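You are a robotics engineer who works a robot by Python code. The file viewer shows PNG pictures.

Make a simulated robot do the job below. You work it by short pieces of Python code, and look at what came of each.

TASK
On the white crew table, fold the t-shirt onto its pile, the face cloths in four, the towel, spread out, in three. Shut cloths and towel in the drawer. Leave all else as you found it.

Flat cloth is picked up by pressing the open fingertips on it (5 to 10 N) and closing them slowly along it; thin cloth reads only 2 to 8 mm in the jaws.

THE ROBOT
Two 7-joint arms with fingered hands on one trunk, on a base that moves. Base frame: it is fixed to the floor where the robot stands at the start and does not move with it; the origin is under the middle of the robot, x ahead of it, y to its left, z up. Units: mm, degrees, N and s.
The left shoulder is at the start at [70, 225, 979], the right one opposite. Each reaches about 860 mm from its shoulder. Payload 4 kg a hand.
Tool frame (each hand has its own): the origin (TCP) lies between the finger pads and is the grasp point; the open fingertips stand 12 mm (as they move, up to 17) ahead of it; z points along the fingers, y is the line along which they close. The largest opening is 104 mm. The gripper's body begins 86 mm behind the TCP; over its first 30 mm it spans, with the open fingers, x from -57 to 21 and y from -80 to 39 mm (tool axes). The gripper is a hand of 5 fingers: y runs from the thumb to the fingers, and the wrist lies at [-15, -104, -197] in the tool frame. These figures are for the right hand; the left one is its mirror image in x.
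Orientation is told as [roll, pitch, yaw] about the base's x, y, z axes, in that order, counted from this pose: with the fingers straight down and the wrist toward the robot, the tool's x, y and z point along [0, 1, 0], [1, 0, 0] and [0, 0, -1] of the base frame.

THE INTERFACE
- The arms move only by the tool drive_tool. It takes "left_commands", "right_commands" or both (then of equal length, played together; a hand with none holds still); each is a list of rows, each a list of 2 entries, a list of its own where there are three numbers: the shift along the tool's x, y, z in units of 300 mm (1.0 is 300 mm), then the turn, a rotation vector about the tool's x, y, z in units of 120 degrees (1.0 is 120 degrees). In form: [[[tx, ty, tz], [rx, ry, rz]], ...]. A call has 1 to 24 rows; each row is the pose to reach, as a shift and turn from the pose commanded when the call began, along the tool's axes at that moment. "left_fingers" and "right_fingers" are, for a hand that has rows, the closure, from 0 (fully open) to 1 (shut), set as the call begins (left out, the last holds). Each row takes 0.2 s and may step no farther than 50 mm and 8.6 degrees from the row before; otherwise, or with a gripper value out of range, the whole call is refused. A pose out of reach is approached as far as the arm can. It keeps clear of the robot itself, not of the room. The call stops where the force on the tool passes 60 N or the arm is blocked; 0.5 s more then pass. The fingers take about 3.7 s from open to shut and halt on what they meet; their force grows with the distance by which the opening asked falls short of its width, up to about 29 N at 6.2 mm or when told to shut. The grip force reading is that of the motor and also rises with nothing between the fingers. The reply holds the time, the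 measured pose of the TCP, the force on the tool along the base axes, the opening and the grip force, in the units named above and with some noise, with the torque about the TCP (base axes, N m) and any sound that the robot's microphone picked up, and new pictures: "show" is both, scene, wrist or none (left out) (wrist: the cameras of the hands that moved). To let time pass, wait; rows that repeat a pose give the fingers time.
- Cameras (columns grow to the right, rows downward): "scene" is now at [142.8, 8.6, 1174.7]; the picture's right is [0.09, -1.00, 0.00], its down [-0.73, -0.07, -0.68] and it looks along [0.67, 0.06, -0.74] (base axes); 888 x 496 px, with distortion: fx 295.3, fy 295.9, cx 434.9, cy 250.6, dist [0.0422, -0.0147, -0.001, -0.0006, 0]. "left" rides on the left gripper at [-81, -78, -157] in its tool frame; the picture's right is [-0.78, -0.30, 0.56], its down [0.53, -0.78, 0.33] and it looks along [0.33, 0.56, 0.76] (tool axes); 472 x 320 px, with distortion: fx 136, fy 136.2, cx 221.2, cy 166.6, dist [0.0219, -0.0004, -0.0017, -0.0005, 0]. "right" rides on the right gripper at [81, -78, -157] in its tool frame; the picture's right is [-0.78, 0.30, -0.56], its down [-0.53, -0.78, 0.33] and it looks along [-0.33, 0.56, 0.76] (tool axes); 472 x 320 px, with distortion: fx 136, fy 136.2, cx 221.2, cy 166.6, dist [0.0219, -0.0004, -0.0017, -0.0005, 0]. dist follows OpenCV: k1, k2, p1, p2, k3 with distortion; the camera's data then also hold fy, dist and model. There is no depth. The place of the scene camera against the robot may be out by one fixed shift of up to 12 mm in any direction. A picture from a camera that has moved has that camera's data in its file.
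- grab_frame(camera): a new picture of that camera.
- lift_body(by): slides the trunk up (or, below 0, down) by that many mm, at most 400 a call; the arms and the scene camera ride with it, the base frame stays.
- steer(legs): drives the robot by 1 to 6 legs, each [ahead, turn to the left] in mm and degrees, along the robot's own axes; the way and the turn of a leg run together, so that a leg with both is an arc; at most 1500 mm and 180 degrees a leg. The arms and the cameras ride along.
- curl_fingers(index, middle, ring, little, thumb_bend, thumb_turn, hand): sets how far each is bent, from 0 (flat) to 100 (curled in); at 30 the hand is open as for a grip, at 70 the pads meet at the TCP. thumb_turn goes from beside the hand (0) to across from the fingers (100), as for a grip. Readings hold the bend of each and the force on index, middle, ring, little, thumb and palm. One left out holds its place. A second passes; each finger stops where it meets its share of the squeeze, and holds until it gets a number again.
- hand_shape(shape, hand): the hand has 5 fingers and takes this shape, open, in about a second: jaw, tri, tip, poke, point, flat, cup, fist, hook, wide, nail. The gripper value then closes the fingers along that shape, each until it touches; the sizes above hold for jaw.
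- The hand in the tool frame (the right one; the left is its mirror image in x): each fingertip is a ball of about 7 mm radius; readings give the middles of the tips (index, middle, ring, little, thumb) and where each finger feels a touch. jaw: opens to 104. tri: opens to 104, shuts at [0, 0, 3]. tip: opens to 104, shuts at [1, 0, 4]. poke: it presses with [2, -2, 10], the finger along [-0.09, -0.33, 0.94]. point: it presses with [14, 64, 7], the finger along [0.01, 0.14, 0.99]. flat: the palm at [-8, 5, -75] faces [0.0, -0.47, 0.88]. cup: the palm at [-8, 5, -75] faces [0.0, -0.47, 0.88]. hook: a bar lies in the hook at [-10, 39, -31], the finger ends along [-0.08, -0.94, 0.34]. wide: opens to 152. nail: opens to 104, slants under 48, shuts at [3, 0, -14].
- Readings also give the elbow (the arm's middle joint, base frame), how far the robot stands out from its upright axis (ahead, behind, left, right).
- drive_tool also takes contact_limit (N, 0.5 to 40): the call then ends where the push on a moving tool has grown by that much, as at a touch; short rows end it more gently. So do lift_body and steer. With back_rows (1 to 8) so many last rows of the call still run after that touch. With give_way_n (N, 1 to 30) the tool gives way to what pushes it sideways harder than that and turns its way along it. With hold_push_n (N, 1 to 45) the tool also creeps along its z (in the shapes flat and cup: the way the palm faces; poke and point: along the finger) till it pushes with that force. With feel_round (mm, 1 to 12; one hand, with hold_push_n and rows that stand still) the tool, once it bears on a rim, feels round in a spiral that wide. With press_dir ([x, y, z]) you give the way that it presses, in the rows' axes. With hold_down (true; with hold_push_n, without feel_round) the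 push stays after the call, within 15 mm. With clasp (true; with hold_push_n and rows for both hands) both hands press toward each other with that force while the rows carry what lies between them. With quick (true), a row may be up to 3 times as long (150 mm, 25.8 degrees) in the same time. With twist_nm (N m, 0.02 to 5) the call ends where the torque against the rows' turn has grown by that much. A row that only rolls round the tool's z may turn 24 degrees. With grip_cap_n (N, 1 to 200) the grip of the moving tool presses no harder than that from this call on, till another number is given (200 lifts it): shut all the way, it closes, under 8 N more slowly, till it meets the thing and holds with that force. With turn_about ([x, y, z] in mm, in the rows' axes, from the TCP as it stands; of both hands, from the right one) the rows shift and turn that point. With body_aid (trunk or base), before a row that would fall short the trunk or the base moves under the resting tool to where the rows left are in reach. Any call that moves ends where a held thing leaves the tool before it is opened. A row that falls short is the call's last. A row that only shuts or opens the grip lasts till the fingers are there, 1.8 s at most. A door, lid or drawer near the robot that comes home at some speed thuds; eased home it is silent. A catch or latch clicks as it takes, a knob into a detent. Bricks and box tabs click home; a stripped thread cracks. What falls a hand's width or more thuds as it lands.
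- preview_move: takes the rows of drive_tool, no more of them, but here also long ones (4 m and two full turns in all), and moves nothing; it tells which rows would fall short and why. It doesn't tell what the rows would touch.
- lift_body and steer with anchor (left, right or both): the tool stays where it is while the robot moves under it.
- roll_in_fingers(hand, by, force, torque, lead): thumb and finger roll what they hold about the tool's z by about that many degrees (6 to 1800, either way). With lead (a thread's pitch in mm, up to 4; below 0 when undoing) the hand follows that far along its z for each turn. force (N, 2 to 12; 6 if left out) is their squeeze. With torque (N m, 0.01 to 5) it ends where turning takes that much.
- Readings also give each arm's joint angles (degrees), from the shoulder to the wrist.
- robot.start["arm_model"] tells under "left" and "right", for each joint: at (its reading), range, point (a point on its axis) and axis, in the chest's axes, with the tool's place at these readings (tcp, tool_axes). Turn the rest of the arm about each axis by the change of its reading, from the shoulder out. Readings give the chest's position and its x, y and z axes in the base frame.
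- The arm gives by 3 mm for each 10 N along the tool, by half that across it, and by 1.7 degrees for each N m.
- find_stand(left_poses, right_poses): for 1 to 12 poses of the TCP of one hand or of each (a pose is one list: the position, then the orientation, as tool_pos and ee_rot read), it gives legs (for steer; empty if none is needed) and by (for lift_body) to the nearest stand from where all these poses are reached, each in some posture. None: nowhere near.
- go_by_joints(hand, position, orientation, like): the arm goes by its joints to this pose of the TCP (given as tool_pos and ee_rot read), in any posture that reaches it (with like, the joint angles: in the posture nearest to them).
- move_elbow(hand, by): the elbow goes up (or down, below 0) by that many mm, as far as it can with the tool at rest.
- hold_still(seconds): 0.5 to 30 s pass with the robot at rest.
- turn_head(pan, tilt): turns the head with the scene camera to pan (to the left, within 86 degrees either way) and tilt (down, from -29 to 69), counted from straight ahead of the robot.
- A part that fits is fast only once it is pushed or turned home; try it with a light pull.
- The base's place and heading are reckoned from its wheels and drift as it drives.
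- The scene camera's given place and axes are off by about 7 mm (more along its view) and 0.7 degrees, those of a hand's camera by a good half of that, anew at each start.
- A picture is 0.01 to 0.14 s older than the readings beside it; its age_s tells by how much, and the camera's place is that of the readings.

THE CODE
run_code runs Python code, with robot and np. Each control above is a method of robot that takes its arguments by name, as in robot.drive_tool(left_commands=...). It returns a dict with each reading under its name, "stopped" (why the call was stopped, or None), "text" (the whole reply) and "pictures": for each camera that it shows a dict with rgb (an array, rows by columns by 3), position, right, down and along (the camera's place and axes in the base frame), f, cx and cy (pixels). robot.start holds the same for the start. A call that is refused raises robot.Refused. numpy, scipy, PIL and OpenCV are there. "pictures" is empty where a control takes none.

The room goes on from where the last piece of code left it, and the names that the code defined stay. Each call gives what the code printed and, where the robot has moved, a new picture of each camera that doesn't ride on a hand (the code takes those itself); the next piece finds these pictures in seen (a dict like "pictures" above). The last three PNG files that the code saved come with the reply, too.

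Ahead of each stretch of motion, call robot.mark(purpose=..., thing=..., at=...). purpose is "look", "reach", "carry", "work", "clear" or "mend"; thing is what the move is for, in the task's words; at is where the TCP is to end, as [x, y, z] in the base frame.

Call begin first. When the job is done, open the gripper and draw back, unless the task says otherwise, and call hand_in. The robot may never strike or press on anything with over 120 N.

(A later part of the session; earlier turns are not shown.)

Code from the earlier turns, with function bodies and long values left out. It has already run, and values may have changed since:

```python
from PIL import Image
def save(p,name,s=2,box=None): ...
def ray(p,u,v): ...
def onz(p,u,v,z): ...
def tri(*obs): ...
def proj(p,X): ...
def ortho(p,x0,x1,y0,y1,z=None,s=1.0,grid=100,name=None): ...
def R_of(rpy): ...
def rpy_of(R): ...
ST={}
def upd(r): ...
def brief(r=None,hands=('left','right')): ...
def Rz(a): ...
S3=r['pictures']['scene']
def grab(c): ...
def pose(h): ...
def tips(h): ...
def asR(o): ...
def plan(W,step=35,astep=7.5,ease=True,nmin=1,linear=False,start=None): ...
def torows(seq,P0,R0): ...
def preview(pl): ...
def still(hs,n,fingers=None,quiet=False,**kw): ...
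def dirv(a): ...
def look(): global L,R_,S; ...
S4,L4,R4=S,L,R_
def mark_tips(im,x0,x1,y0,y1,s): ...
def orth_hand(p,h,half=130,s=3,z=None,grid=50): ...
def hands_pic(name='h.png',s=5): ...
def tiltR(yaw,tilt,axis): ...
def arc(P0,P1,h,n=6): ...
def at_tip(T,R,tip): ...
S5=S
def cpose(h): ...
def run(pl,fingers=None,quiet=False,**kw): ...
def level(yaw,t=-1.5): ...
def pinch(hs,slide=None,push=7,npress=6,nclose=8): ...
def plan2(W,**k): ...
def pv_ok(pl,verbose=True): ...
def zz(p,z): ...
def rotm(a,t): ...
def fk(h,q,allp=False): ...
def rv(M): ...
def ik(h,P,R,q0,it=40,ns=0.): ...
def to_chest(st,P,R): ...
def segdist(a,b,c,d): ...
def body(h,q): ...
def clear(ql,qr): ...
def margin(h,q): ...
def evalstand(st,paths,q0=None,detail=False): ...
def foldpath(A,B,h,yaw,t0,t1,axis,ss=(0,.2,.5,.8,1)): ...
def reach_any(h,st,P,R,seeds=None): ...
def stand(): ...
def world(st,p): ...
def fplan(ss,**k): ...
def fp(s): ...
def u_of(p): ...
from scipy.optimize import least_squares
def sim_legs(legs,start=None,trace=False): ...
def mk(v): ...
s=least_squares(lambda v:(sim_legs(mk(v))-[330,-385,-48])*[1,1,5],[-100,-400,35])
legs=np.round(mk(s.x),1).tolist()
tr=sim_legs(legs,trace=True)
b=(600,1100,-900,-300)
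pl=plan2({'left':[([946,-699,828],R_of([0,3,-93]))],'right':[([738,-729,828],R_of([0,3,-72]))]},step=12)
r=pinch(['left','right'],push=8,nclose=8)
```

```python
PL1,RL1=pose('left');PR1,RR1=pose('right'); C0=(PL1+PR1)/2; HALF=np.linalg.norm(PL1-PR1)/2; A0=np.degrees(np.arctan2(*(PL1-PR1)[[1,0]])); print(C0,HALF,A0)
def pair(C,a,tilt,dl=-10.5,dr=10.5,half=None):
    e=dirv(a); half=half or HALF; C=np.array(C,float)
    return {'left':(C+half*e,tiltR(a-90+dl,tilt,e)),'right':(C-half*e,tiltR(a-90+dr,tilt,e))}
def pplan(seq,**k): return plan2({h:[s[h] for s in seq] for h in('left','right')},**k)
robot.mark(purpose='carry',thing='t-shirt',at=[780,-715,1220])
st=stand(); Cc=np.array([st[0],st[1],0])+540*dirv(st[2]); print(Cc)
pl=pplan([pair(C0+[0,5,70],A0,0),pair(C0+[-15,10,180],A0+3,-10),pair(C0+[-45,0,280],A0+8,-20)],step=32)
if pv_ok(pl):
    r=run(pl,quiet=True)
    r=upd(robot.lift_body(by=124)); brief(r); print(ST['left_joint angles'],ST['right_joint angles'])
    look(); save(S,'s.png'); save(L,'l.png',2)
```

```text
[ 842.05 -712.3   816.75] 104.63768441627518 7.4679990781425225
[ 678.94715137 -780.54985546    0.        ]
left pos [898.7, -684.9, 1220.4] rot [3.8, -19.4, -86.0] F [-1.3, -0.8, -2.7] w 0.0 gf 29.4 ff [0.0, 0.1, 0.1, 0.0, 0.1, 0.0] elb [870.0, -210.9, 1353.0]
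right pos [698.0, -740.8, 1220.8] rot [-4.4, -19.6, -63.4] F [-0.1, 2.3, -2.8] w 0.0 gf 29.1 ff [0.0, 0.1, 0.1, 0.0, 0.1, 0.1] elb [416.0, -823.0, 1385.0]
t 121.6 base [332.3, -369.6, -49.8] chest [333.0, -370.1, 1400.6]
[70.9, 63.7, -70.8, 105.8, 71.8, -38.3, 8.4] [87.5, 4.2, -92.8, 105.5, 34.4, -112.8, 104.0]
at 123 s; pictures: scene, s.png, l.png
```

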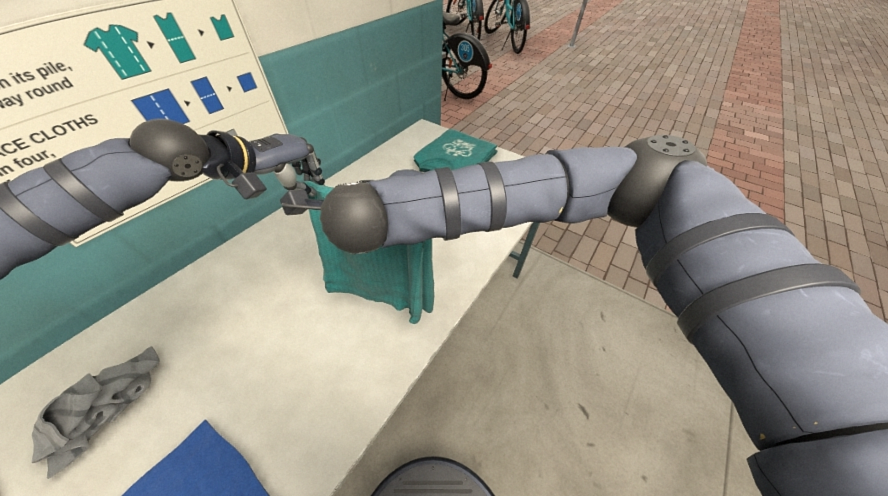

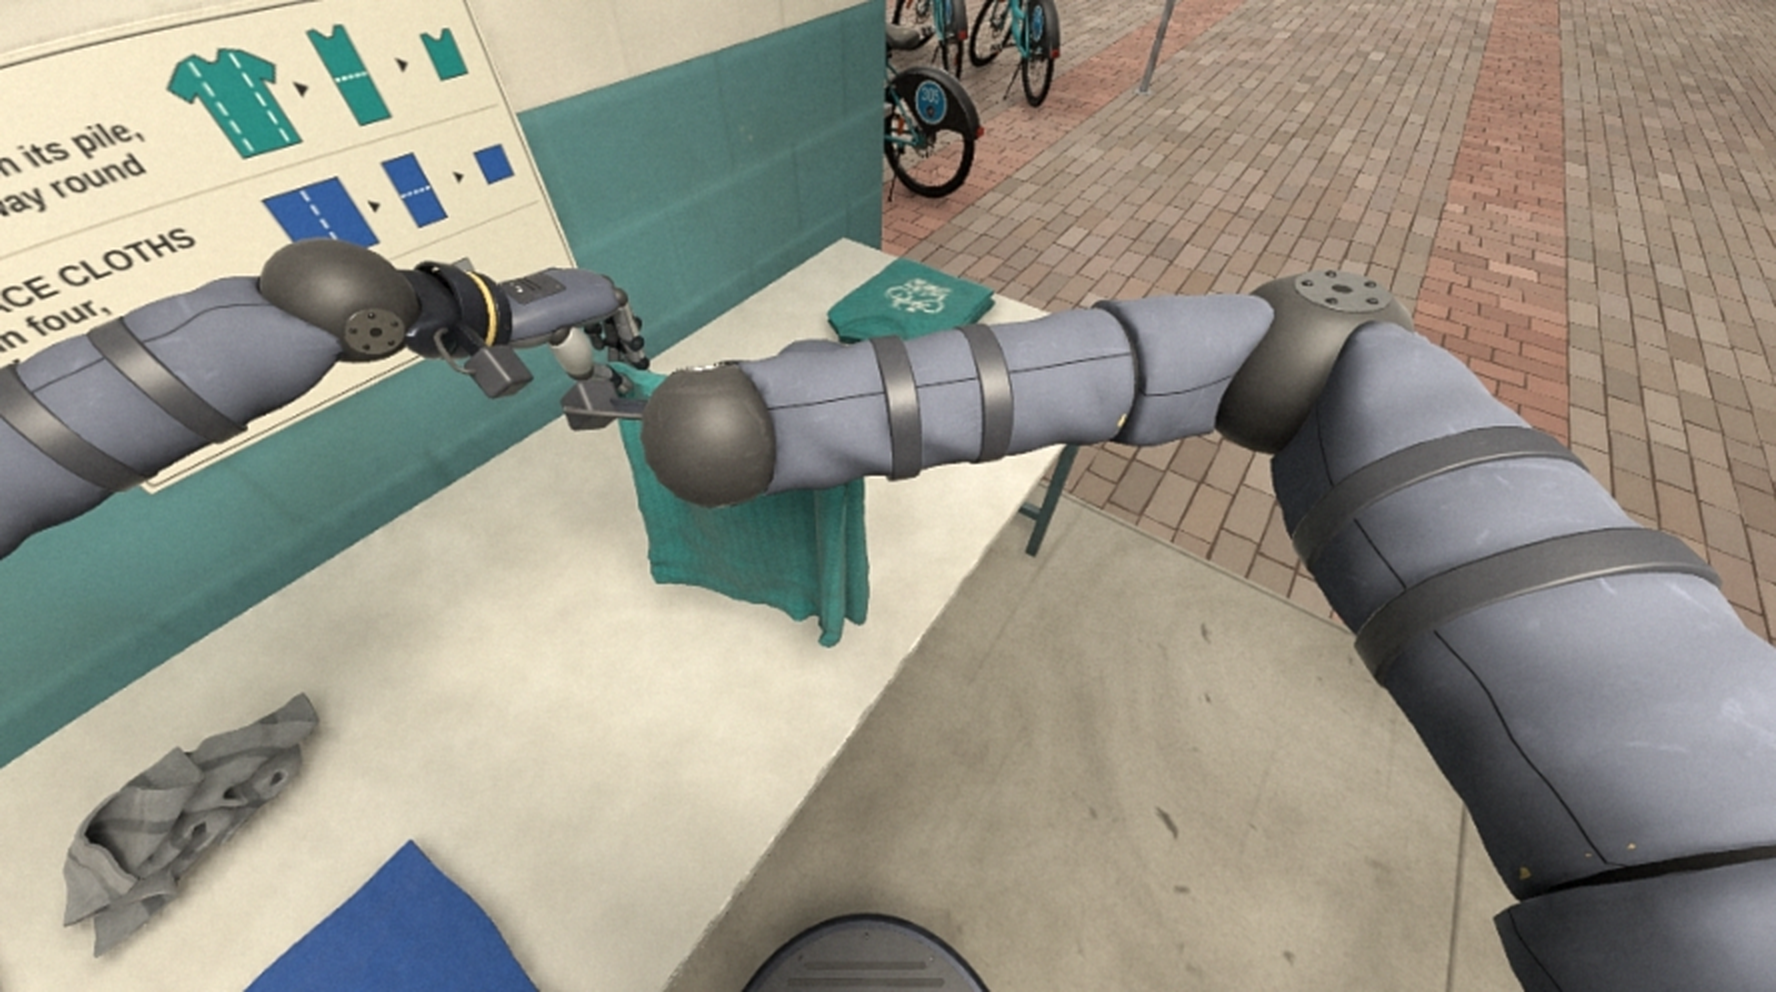

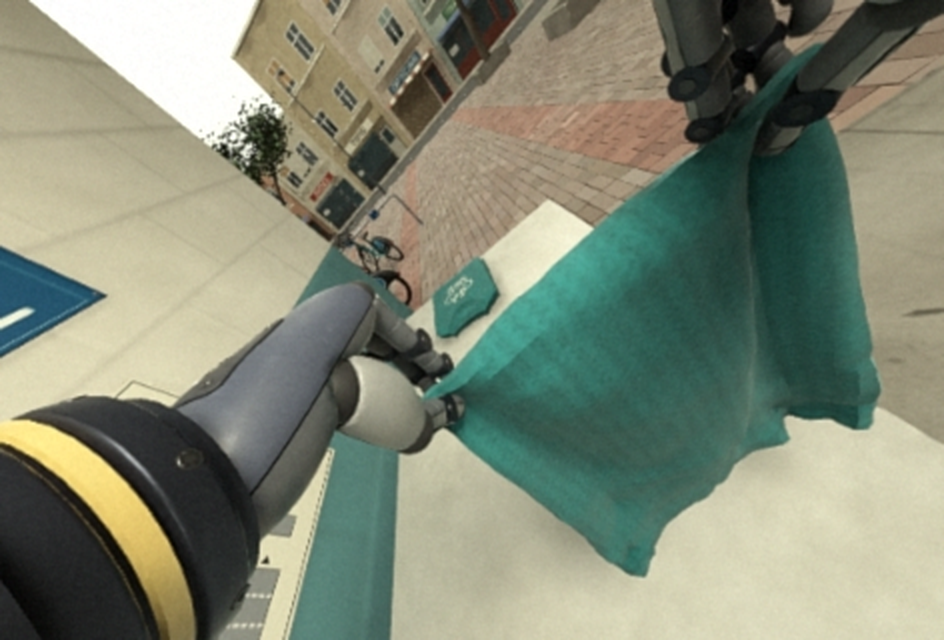

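```python
print('bike wheel',onz(S4,1620/2,324/2,0).round(),onz(S,932/2,196/2,0).round())
print('grey table corner',tri((S4,1561/2,128/2),(S5,825,90)) if False else onz(S4,1561/2,128/2,750).round(), 'leg',onz(S4,1390/2,320/2,0).round())
print('wall end',tri((S4,1478/2,128/2),(S,882/2,150/2)), onz(S,882/2,0/2,1250).round())
print('table leg foot',onz(S3,1245/2,772/2,0).round(),onz(S3,1283/2,738/2,0).round())
for nm,p_ in(('S3',S3),('S5',S5)): pass
save(S5,'a.png',4,(600,0,888,260))
print('corner',onz(S3,1645/2,591/2,803).round(),onz(S4,1294/2,231/2,803).round())
```

```text
bike wheel [ 2478. -3690.     0.] [ 2548. -3568.     0.]
grey table corner [ 2222. -2670.   750.] leg [ 2469. -2826.     0.]
wall end (array([ 1614. , -1948.8,   928.1]), [17.7, 17.7]) [ 1590. -1899.  1250.]
table leg foot [  724. -1680.     0.] [  802. -1789.     0.]
corner [  686. -1710.   803.] [ 1495. -1657.   803.]
at 123 s; pictures: a.png
```

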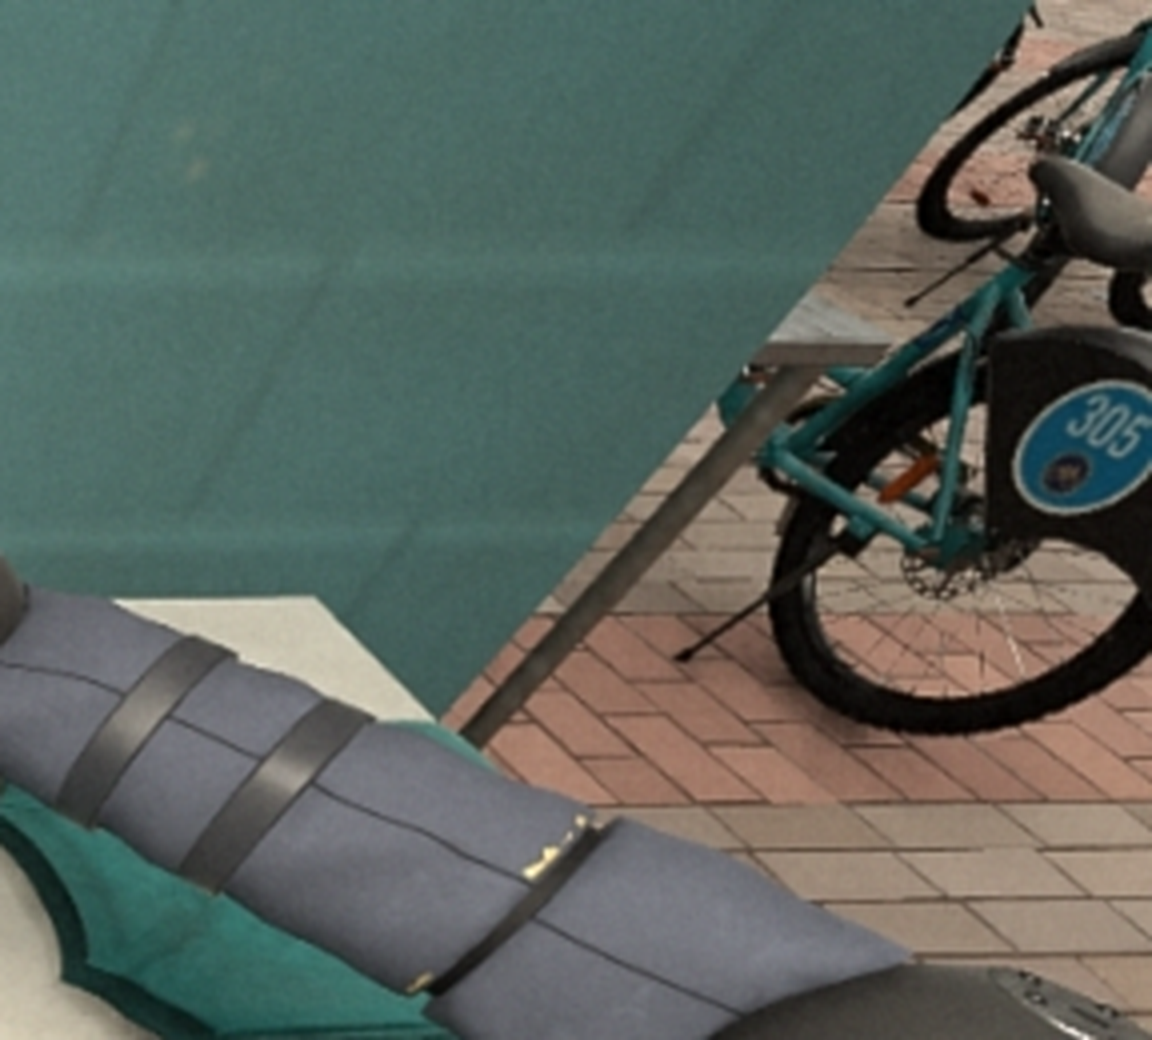

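```python
st=stand()
def rel(x,y,z): return np.array([st[0],st[1],z])+x*dirv(st[2])+y*dirv(st[2]+90)
Cc=rel(580,40,1225); a=st[2]+90+16
PL1,_=pose('left');PR1,_=pose('right')
pl=pplan([pair(((PL1+PR1)/2+Cc)/2,(A0+8+a)/2,-25,-10,8,HALF+1),pair(Cc,a,-30,-9,5,HALF+3)],step=30,astep=5)
if pv_ok(pl):
    r=run(pl); look(); save(S,'s.png'); print(ST['left_joint angles'],ST['right_joint angles'])
    for h in('left','right'): print(to_chest(stand(),ST[h+'_elbow'],np.eye(3))[0])
    print(ST['stands out'])
```

```text
left joints allow a turn about the tool's z of : [270.0, -20.0]
   right joints allow a turn about the tool's z of : [120.0, -60.0]
left pos [796.7, -697.8, 1225.4] rot [5.4, -29.6, -44.1] F [-1.0, -0.7, -1.6] w 0.0 gf 29.3 ff [0.0, 0.0, 0.0, 0.0, 0.1, 0.0] elb [852.0, -335.0, 1280.0]
right pos [677.6, -877.3, 1225.4] rot [-3.0, -29.9, -28.1] F [-0.3, 2.3, -2.4] w 0.0 gf 29.4 ff [0.1, 0.1, 0.0, 0.1, 0.1, 0.1] elb [221.0, -899.0, 1394.0]
t 126.6 base [332.3, -369.6, -49.8] chest [332.4, -370.1, 1399.6]
[62.1, 39.3, -71.0, 128.3, 5.2, -98.6, 74.1] [89.6, 41.0, -99.7, 114.5, 17.5, -54.2, 81.5]
[ 308.57057394  419.52398132 -119.6       ]
[ 332.06773313 -426.46944863   -5.6       ]
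[640.0, 270.0, 490.0, 500.0]
at 128 s; pictures: scene, s.png
```

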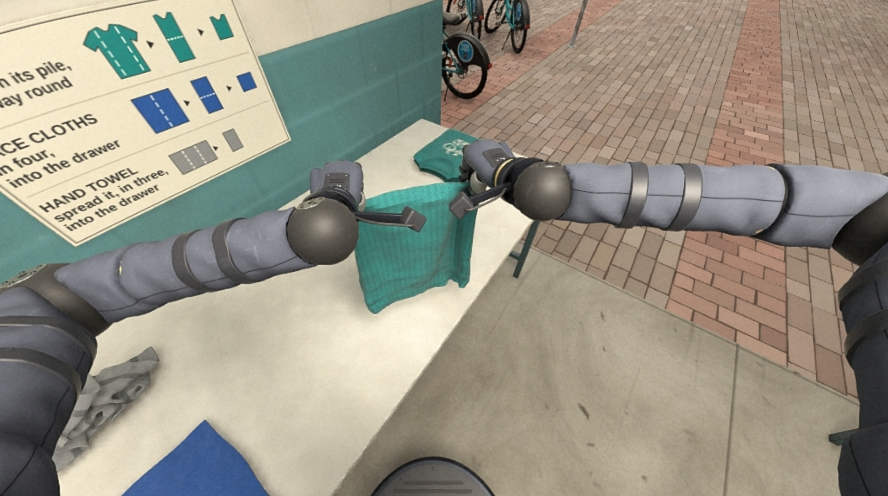

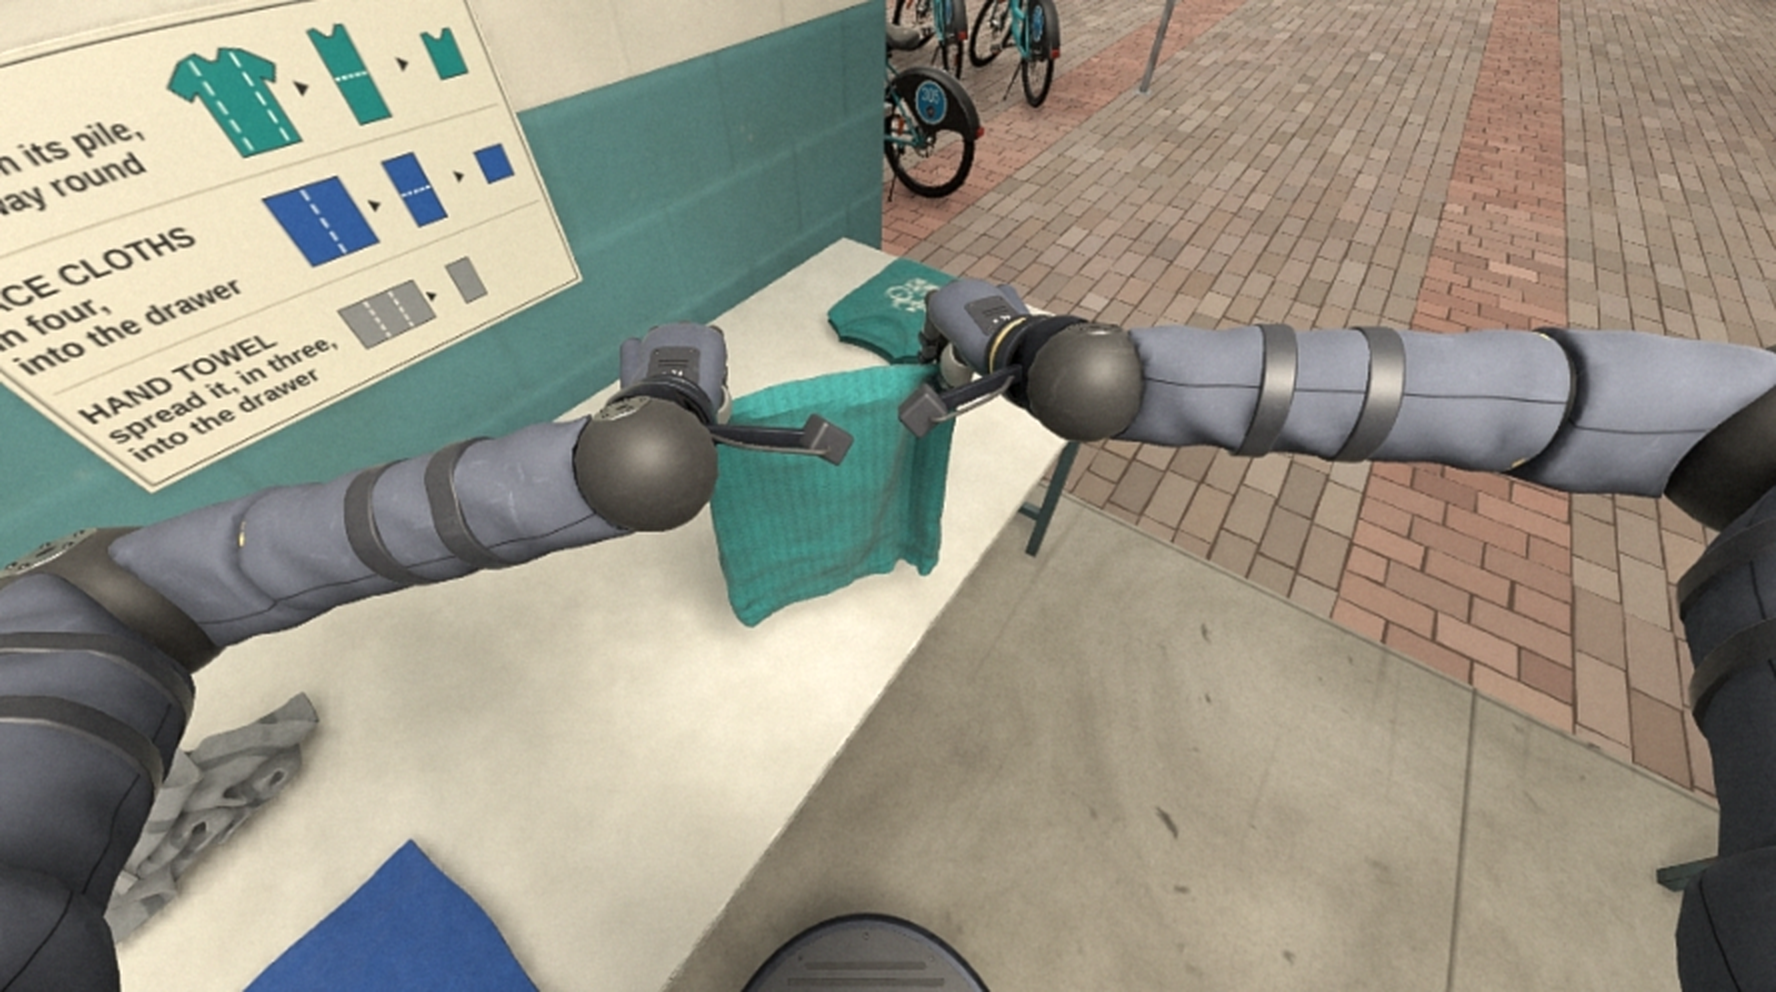

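```python
robot.mark(purpose='carry',thing='t-shirt',at=[1130,-1515,1225])
def mk(v): return [[40,v[0]],[v[1],0]]
s=least_squares(lambda v:(sim_legs(mk(v))[:2]-[350,-1870]),[-40,1450]); legs=np.round(mk(s.x),1).tolist(); print(legs,sim_legs(legs))
r=upd(robot.steer(legs=legs)); brief(r)
S=r['pictures']['scene']; ortho(S,0,1400,-2600,-1200,s=.7,name='a.png');
```

```text
[[40.0, -40.0], [1463.6, 0.0]] [  350.94223078 -1869.97355187   -89.8       ]
left pos [551.0, -2433.2, 1225.0] rot [5.3, -29.6, -81.7] F [-0.7, 0.2, -1.2] w 0.0 gf 28.9 ff [0.0, 0.0, 0.1, 0.0, 0.0, 0.0] elb [816.0, -2178.0, 1280.0]
right pos [347.3, -2501.8, 1225.3] rot [-3.0, -29.9, -65.8] F [2.1, 2.8, -1.1] w 0.0 gf 29.3 ff [0.0, 0.1, 0.0, 0.1, 0.0, 0.0] elb [-28.0, -2239.0, 1394.0]
t 137.2 base [383.4, -1885.8, -87.5] chest [383.1, -1890.1, 1399.6]
at 137 s; pictures: scene, a.png
```

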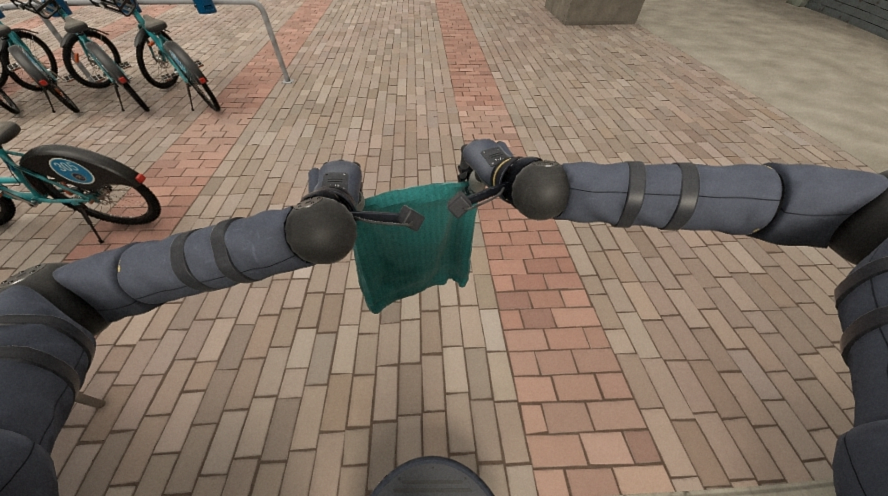

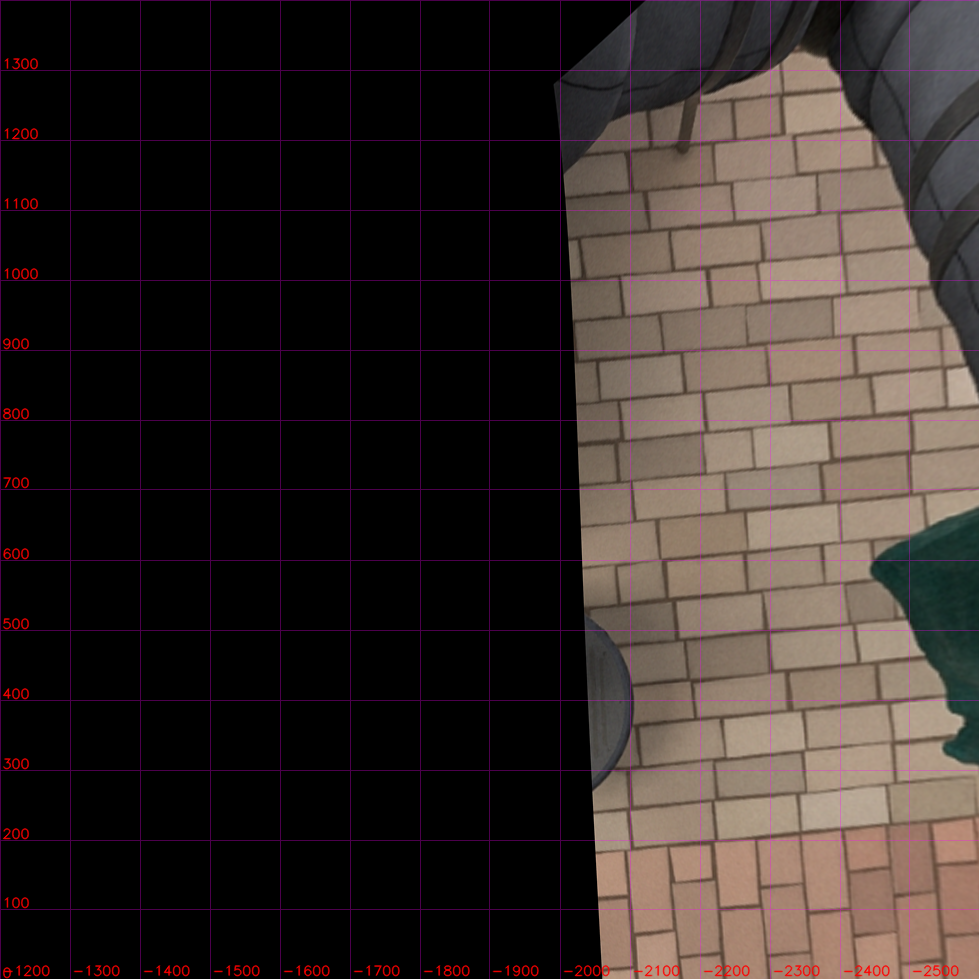

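```python
def mk(v): return [[v[0],0],[v[1],156.5]]
s=least_squares(lambda v:(sim_legs(mk(v))[:2]-[915,-2075]),[100,750]); legs=np.round(mk(s.x),1).tolist(); print(legs,sim_legs(legs))
tr=sim_legs(legs,trace=True); print('leg clearance',min(np.hypot(t[0]-724,t[1]+1680) for t in tr))
r=upd(robot.steer(legs=legs)); brief(r)
look(); save(S,'s.png'); ortho(S,600,1700,-2000,-1000,s=1.1,z=803,name='a.png'); save(L,'l.png',2)
```

```text
[[103.5, 0.0], [744.8, 156.5]] [  914.99972443 -2075.04275338    69.        ]
leg clearance 399.1939537965109
   cut short : leg 2
left pos [989.2, -1516.5, 1225.5] rot [5.3, -29.5, 73.8] F [1.2, 0.2, -1.5] w 0.0 gf 29.0 ff [0.0, 0.1, 0.1, 0.0, 0.0, 0.0] elb [642.0, -1640.0, 1280.0]
right pos [1202.7, -1537.9, 1225.8] rot [-3.0, -30.0, 89.9] F [-2.3, -1.4, -1.2] w 0.0 gf 29.2 ff [0.0, 0.0, 0.0, 0.1, 0.0, 0.1] elb [1437.0, -1931.0, 1394.0]
t 147.1 base [918.4, -2081.4, 68.1] chest [918.4, -2080.9, 1399.6]
at 148 s; pictures: scene, s.png, a.png, l.png
```

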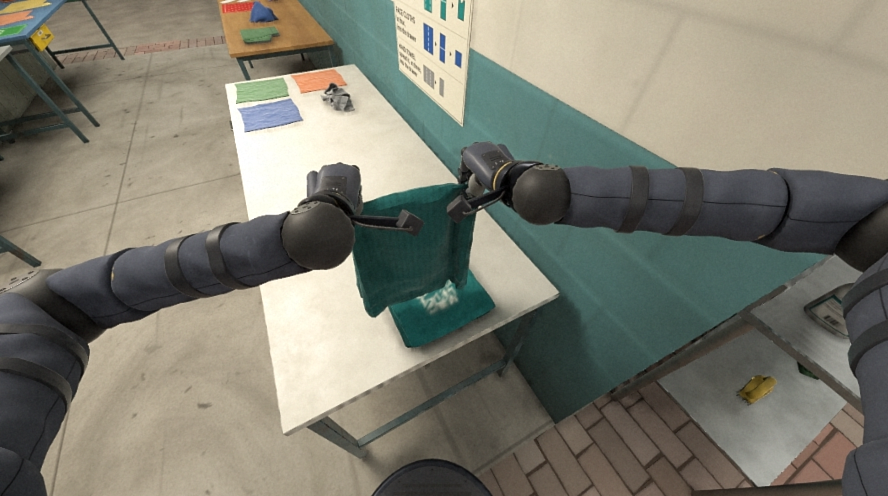

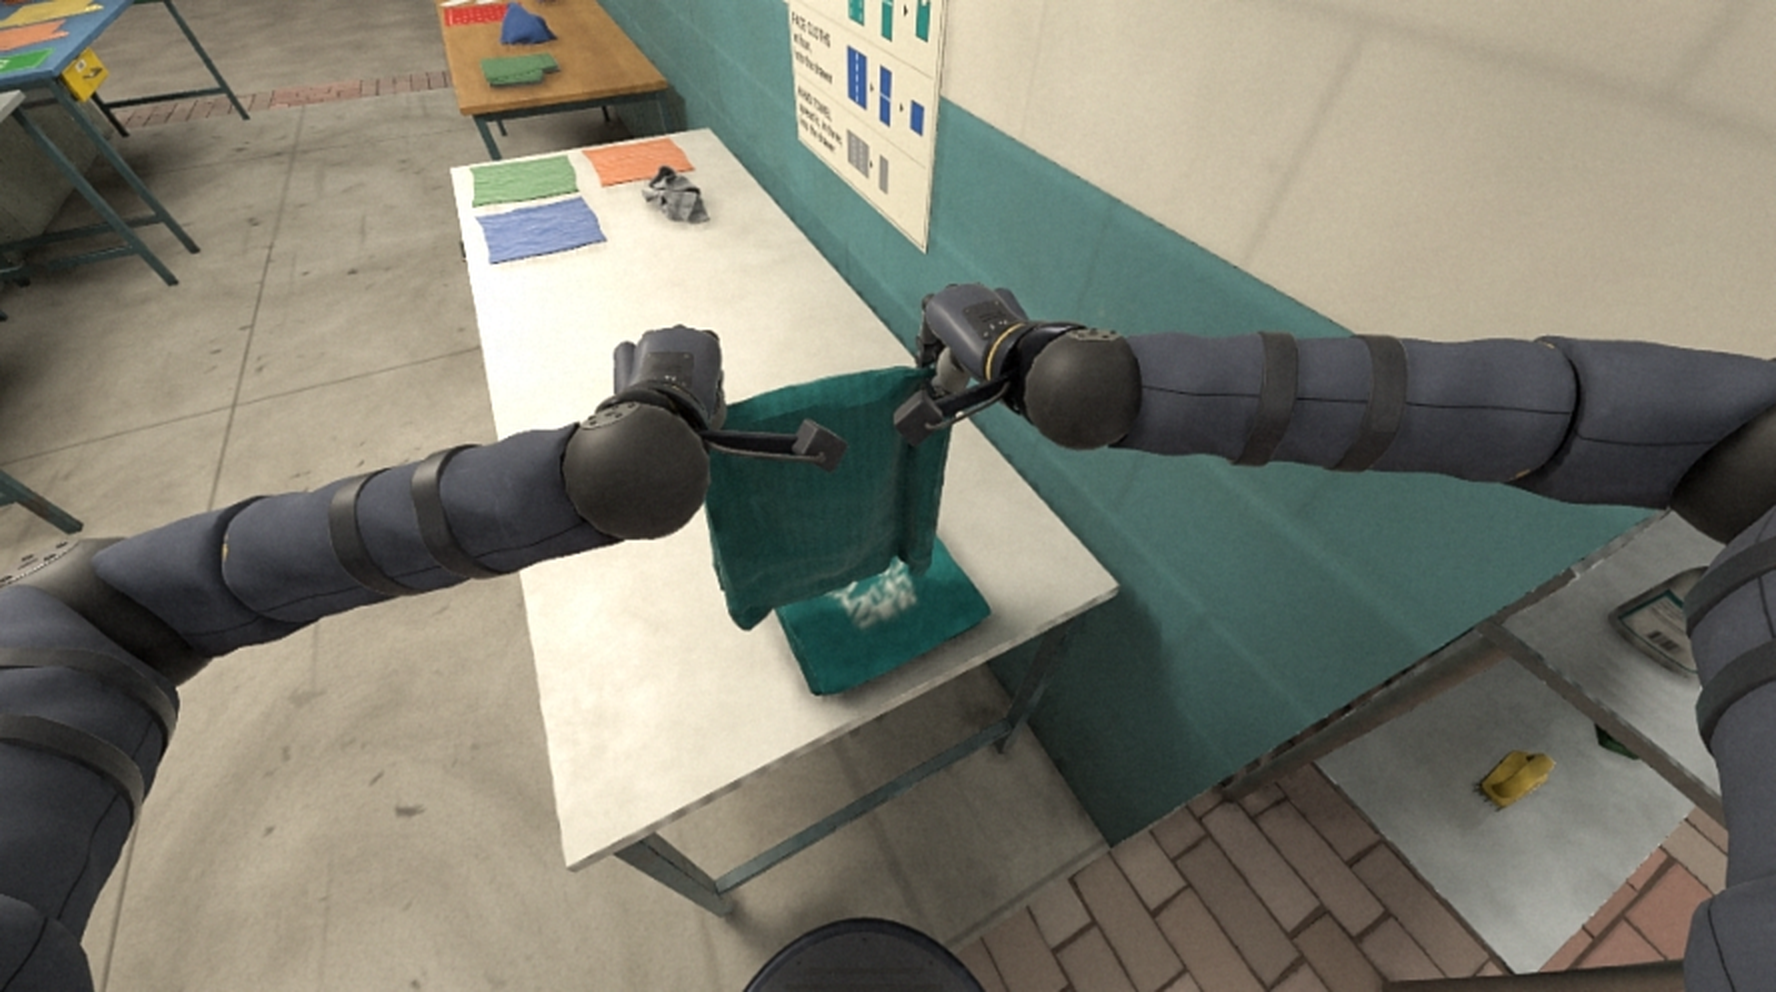

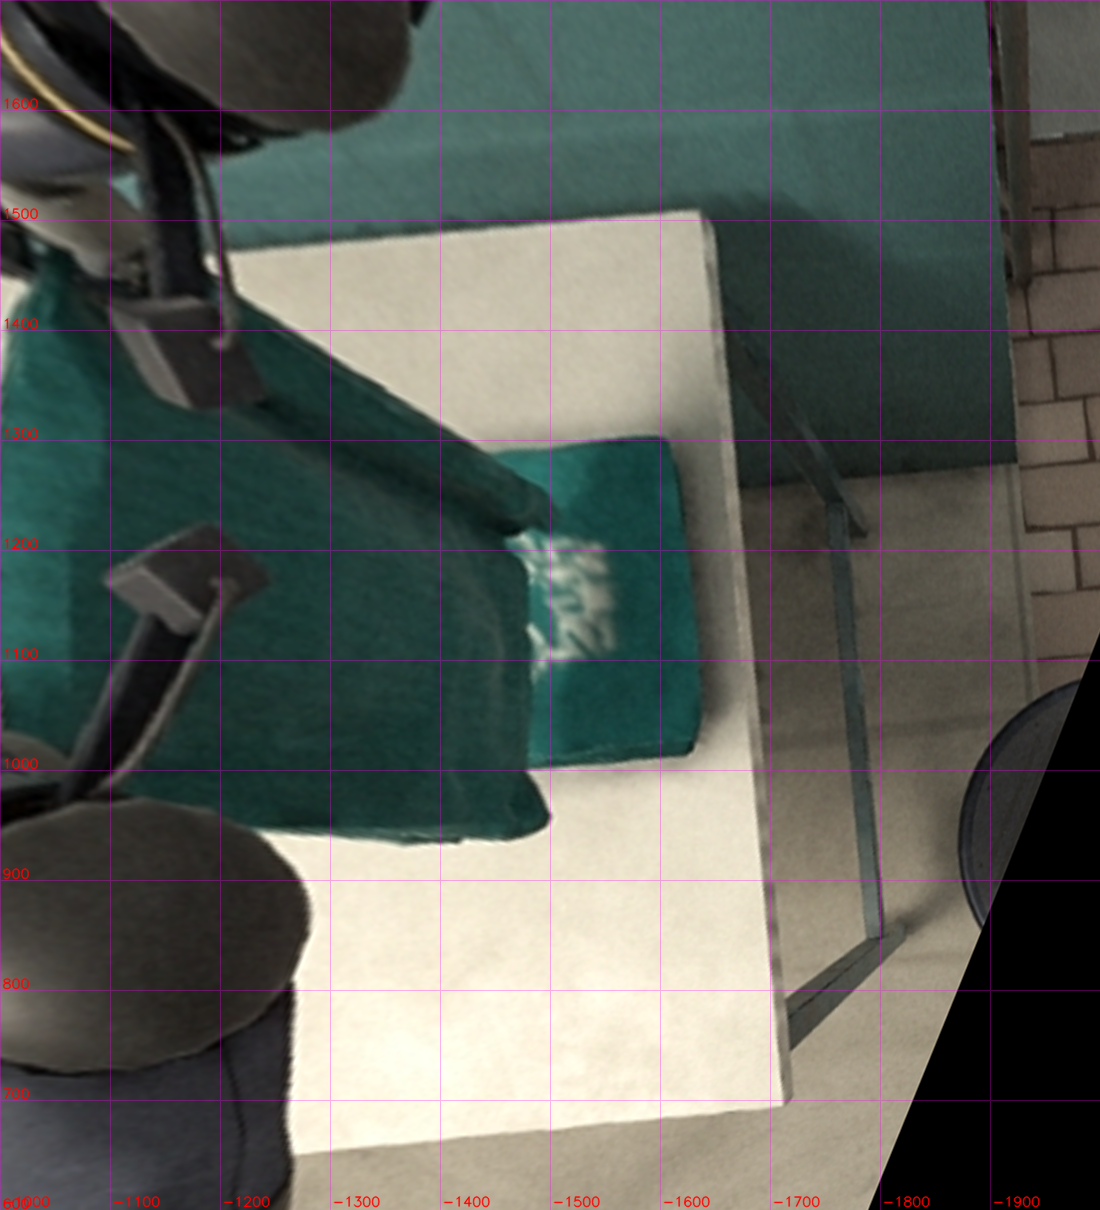

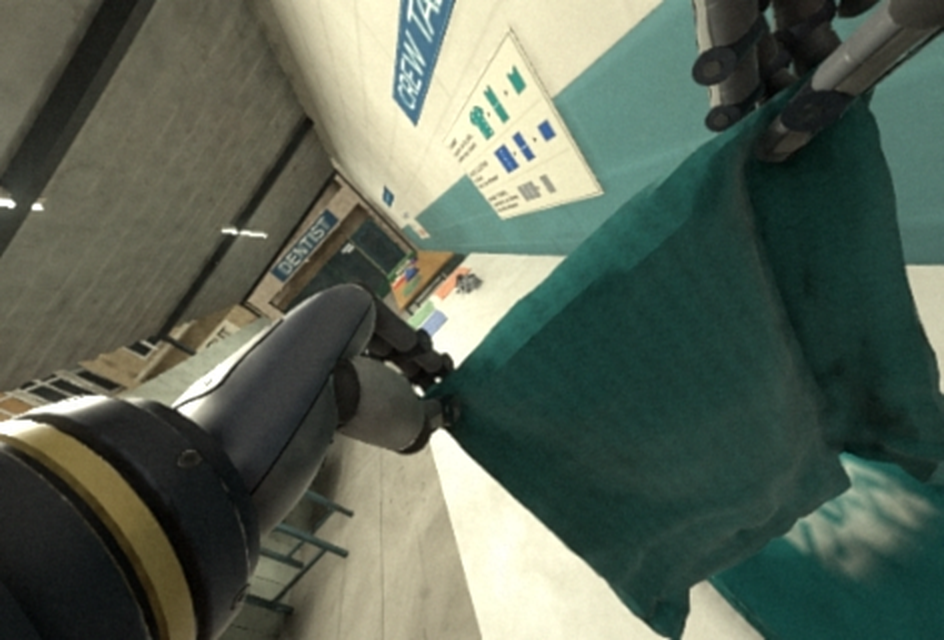

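```python
print('wall foot',onz(S,1112/2,848/2,0).round(),onz(S,990/2,668/2,0).round())
for z in (815,830): print(z,[onz(S,u/2,v/2,z).round() for u,v in((815,693),(990,612),(778,615),(935,545))])
PA=95.3; FE=np.array([1152,-1634,0.]); AX=dirv(PA); LP=325
def lay(d,h,tilt): 
    C=FE+(340-d)*AX; C[2]=830+h
    return pair(C,PA+90,tilt,-9,6,HALF+3)
prof=[(-15,340,-42),(25,305,-40),(85,258,-36),(170,180,-32),(255,98,-28),(318,34,-25)]
paths={h:[lay(*p_)[h] for p_ in prof] for h in('left','right')}
st=stand(); q0={h:ST[h+'_joint angles'] for h in paths}
for fw,dh in ((40,0),(70,0),(100,0),(70,6),(100,6)):
  for cz in (1400,1320):
    s_=(st[0]+fw*np.cos(np.radians(st[2]+dh/2)),st[1]+fw*np.sin(np.radians(st[2]+dh/2)),st[2]+dh,cz)
    e=evalstand(s_,paths,q0,detail=True)
    print(fw,dh,cz,e[:2],'' if e[0] is None else [world(s_,fk('right',q,True)[2][3]).round()[:2].tolist() for q in e[2]['right'][::2]+e[2]['right'][-1:]])
save(R_,'r.png',2)
```

```text
wall foot [ 1598. -1902.     0.] [ 1550. -1412.     0.]
815 [array([ 1017., -1632.,   815.]), array([ 1296., -1612.,   815.]), array([ 1003., -1501.,   815.]), array([ 1273., -1472.,   815.])]
830 [array([ 1016., -1639.,   830.]), array([ 1290., -1618.,   830.]), array([ 1003., -1510.,   830.]), array([ 1267., -1481.,   830.])]
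40 0 1400 (22, 19) [[1309.0, -1777.0], [1383.0, -1845.0], [1407.0, -1975.0], [1389.0, -2028.0]]
40 0 1320 (13, 19) [[1331.0, -1776.0], [1405.0, -1842.0], [1445.0, -1966.0], [1440.0, -2014.0]]
70 0 1400 (19, 19) [[1353.0, -1769.0], [1410.0, -1833.0], [1429.0, -1960.0], [1413.0, -2010.0]]
70 0 1320 (10, 19) [[1370.0, -1766.0], [1430.0, -1829.0], [1463.0, -1951.0], [1459.0, -1996.0]]
100 0 1400 (16, 19) [[1387.0, -1757.0], [1434.0, -1820.0], [1449.0, -1943.0], [1437.0, -1987.0]]
100 0 1320 (8, 19) [[1401.0, -1754.0], [1452.0, -1815.0], [1480.0, -1934.0], [1476.0, -1977.0]]
70 6 1400 (21, 19) [[1376.0, -1761.0], [1424.0, -1825.0], [1440.0, -1944.0], [1428.0, -1986.0]]
70 6 1320 (13, 19) [[1391.0, -1759.0], [1441.0, -1821.0], [1471.0, -1937.0], [1468.0, -1975.0]]
100 6 1400 (19, 19) [[1405.0, -1748.0], [1445.0, -1810.0], [1458.0, -1923.0], [1449.0, -1958.0]]
100 6 1320 (10, 19) [[1417.0, -1746.0], [1461.0, -1808.0], [1486.0, -1919.0], [1483.0, -1953.0]]
at 148 s; pictures: r.png
```

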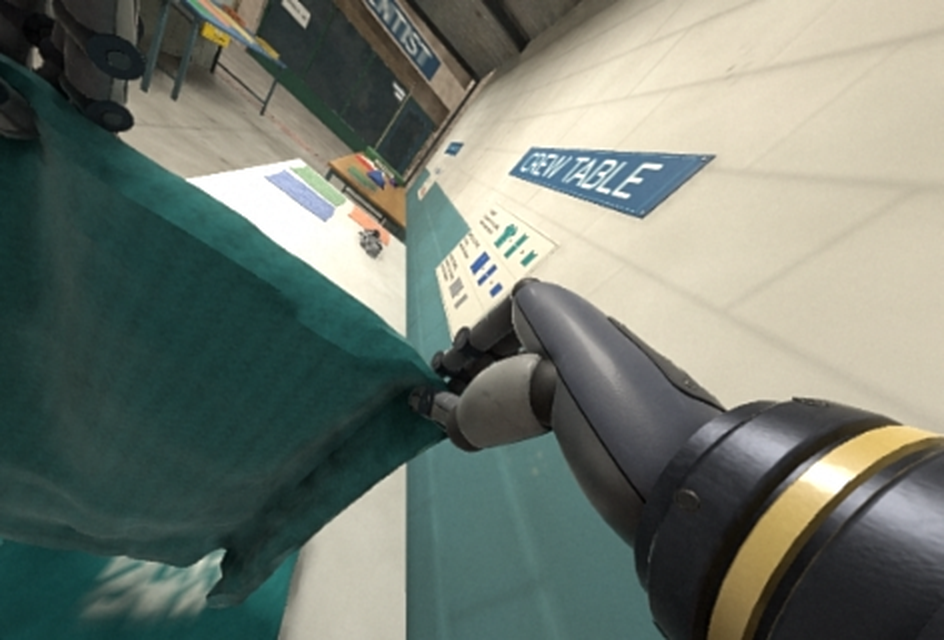

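```python
FE=np.array([1153,-1631,0.])
full=pplan([lay(60,385,-36),lay(-15,365,-44)]+[lay(*p_) for p_ in prof],step=45)
ok=pv_ok(full); print(ok)
robot.mark(purpose='carry',thing='t-shirt',at=[1151,-1609,864])
if not ok:
    r=upd(robot.steer(legs=[[40,0]])); brief(r)
    ok=pv_ok(pplan([lay(60,385,-36),lay(-15,365,-44)]+[lay(*p_) for p_ in prof],step=45))
if ok:
    r=run(pplan([lay(60,385,-36),lay(-15,362,-44)],step=25)); look(); save(S,'s.png',4,(280,100,600,380)); save(L,'l.png',2); save(R_,'r.png',2)
```

```text
PREVIEW: right hand would fall short: row 8 (row 8: the arm is stretched; short by 32.0 mm and 0.0 degrees; another posture of the arm reaches the last pose; with body_aid the robot looks for a place from which the rows are in reach)
False
left pos [1004.9, -1473.6, 1222.5] rot [5.3, -29.2, 73.8] F [2.4, 0.0, -1.9] w 0.0 gf 29.1 ff [0.0, 0.1, 0.0, 0.0, 0.1, 0.0] elb [656.0, -1602.0, 1280.0]
right pos [1218.4, -1494.7, 1222.5] rot [-2.9, -29.7, 89.9] F [-2.4, -2.8, -0.6] w 0.0 gf 29.4 ff [0.1, 0.0, 0.0, 0.0, 0.0, 0.0] elb [1451.0, -1892.0, 1394.0]
t 149.4 base [935.4, -2039.5, 68.2] chest [935.3, -2037.5, 1399.5]
   left joints allow a turn about the tool's z of : [90.0, -130.0]
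   right joints allow a turn about the tool's z of : [90.0, -30.0]
left pos [1011.3, -1292.6, 1195.2] rot [8.9, -43.4, 82.7] F [1.5, -1.4, -0.8] w 0.0 gf 29.0 ff [0.0, 0.0, 0.0, 0.0, 0.0, 0.1] elb [702.0, -1594.0, 1274.0]
right pos [1225.1, -1272.8, 1195.8] rot [-5.8, -43.8, 103.8] F [-2.2, -2.9, -0.4] w 0.0 gf 29.1 ff [0.0, 0.0, 0.1, 0.0, 0.0, 0.0] elb [1323.0, -1783.0, 1313.0]
t 152.6 base [935.5, -2039.3, 68.2] chest [933.0, -2043.2, 1400.4]
at 154 s; pictures: scene, s.png, l.png, r.png
```

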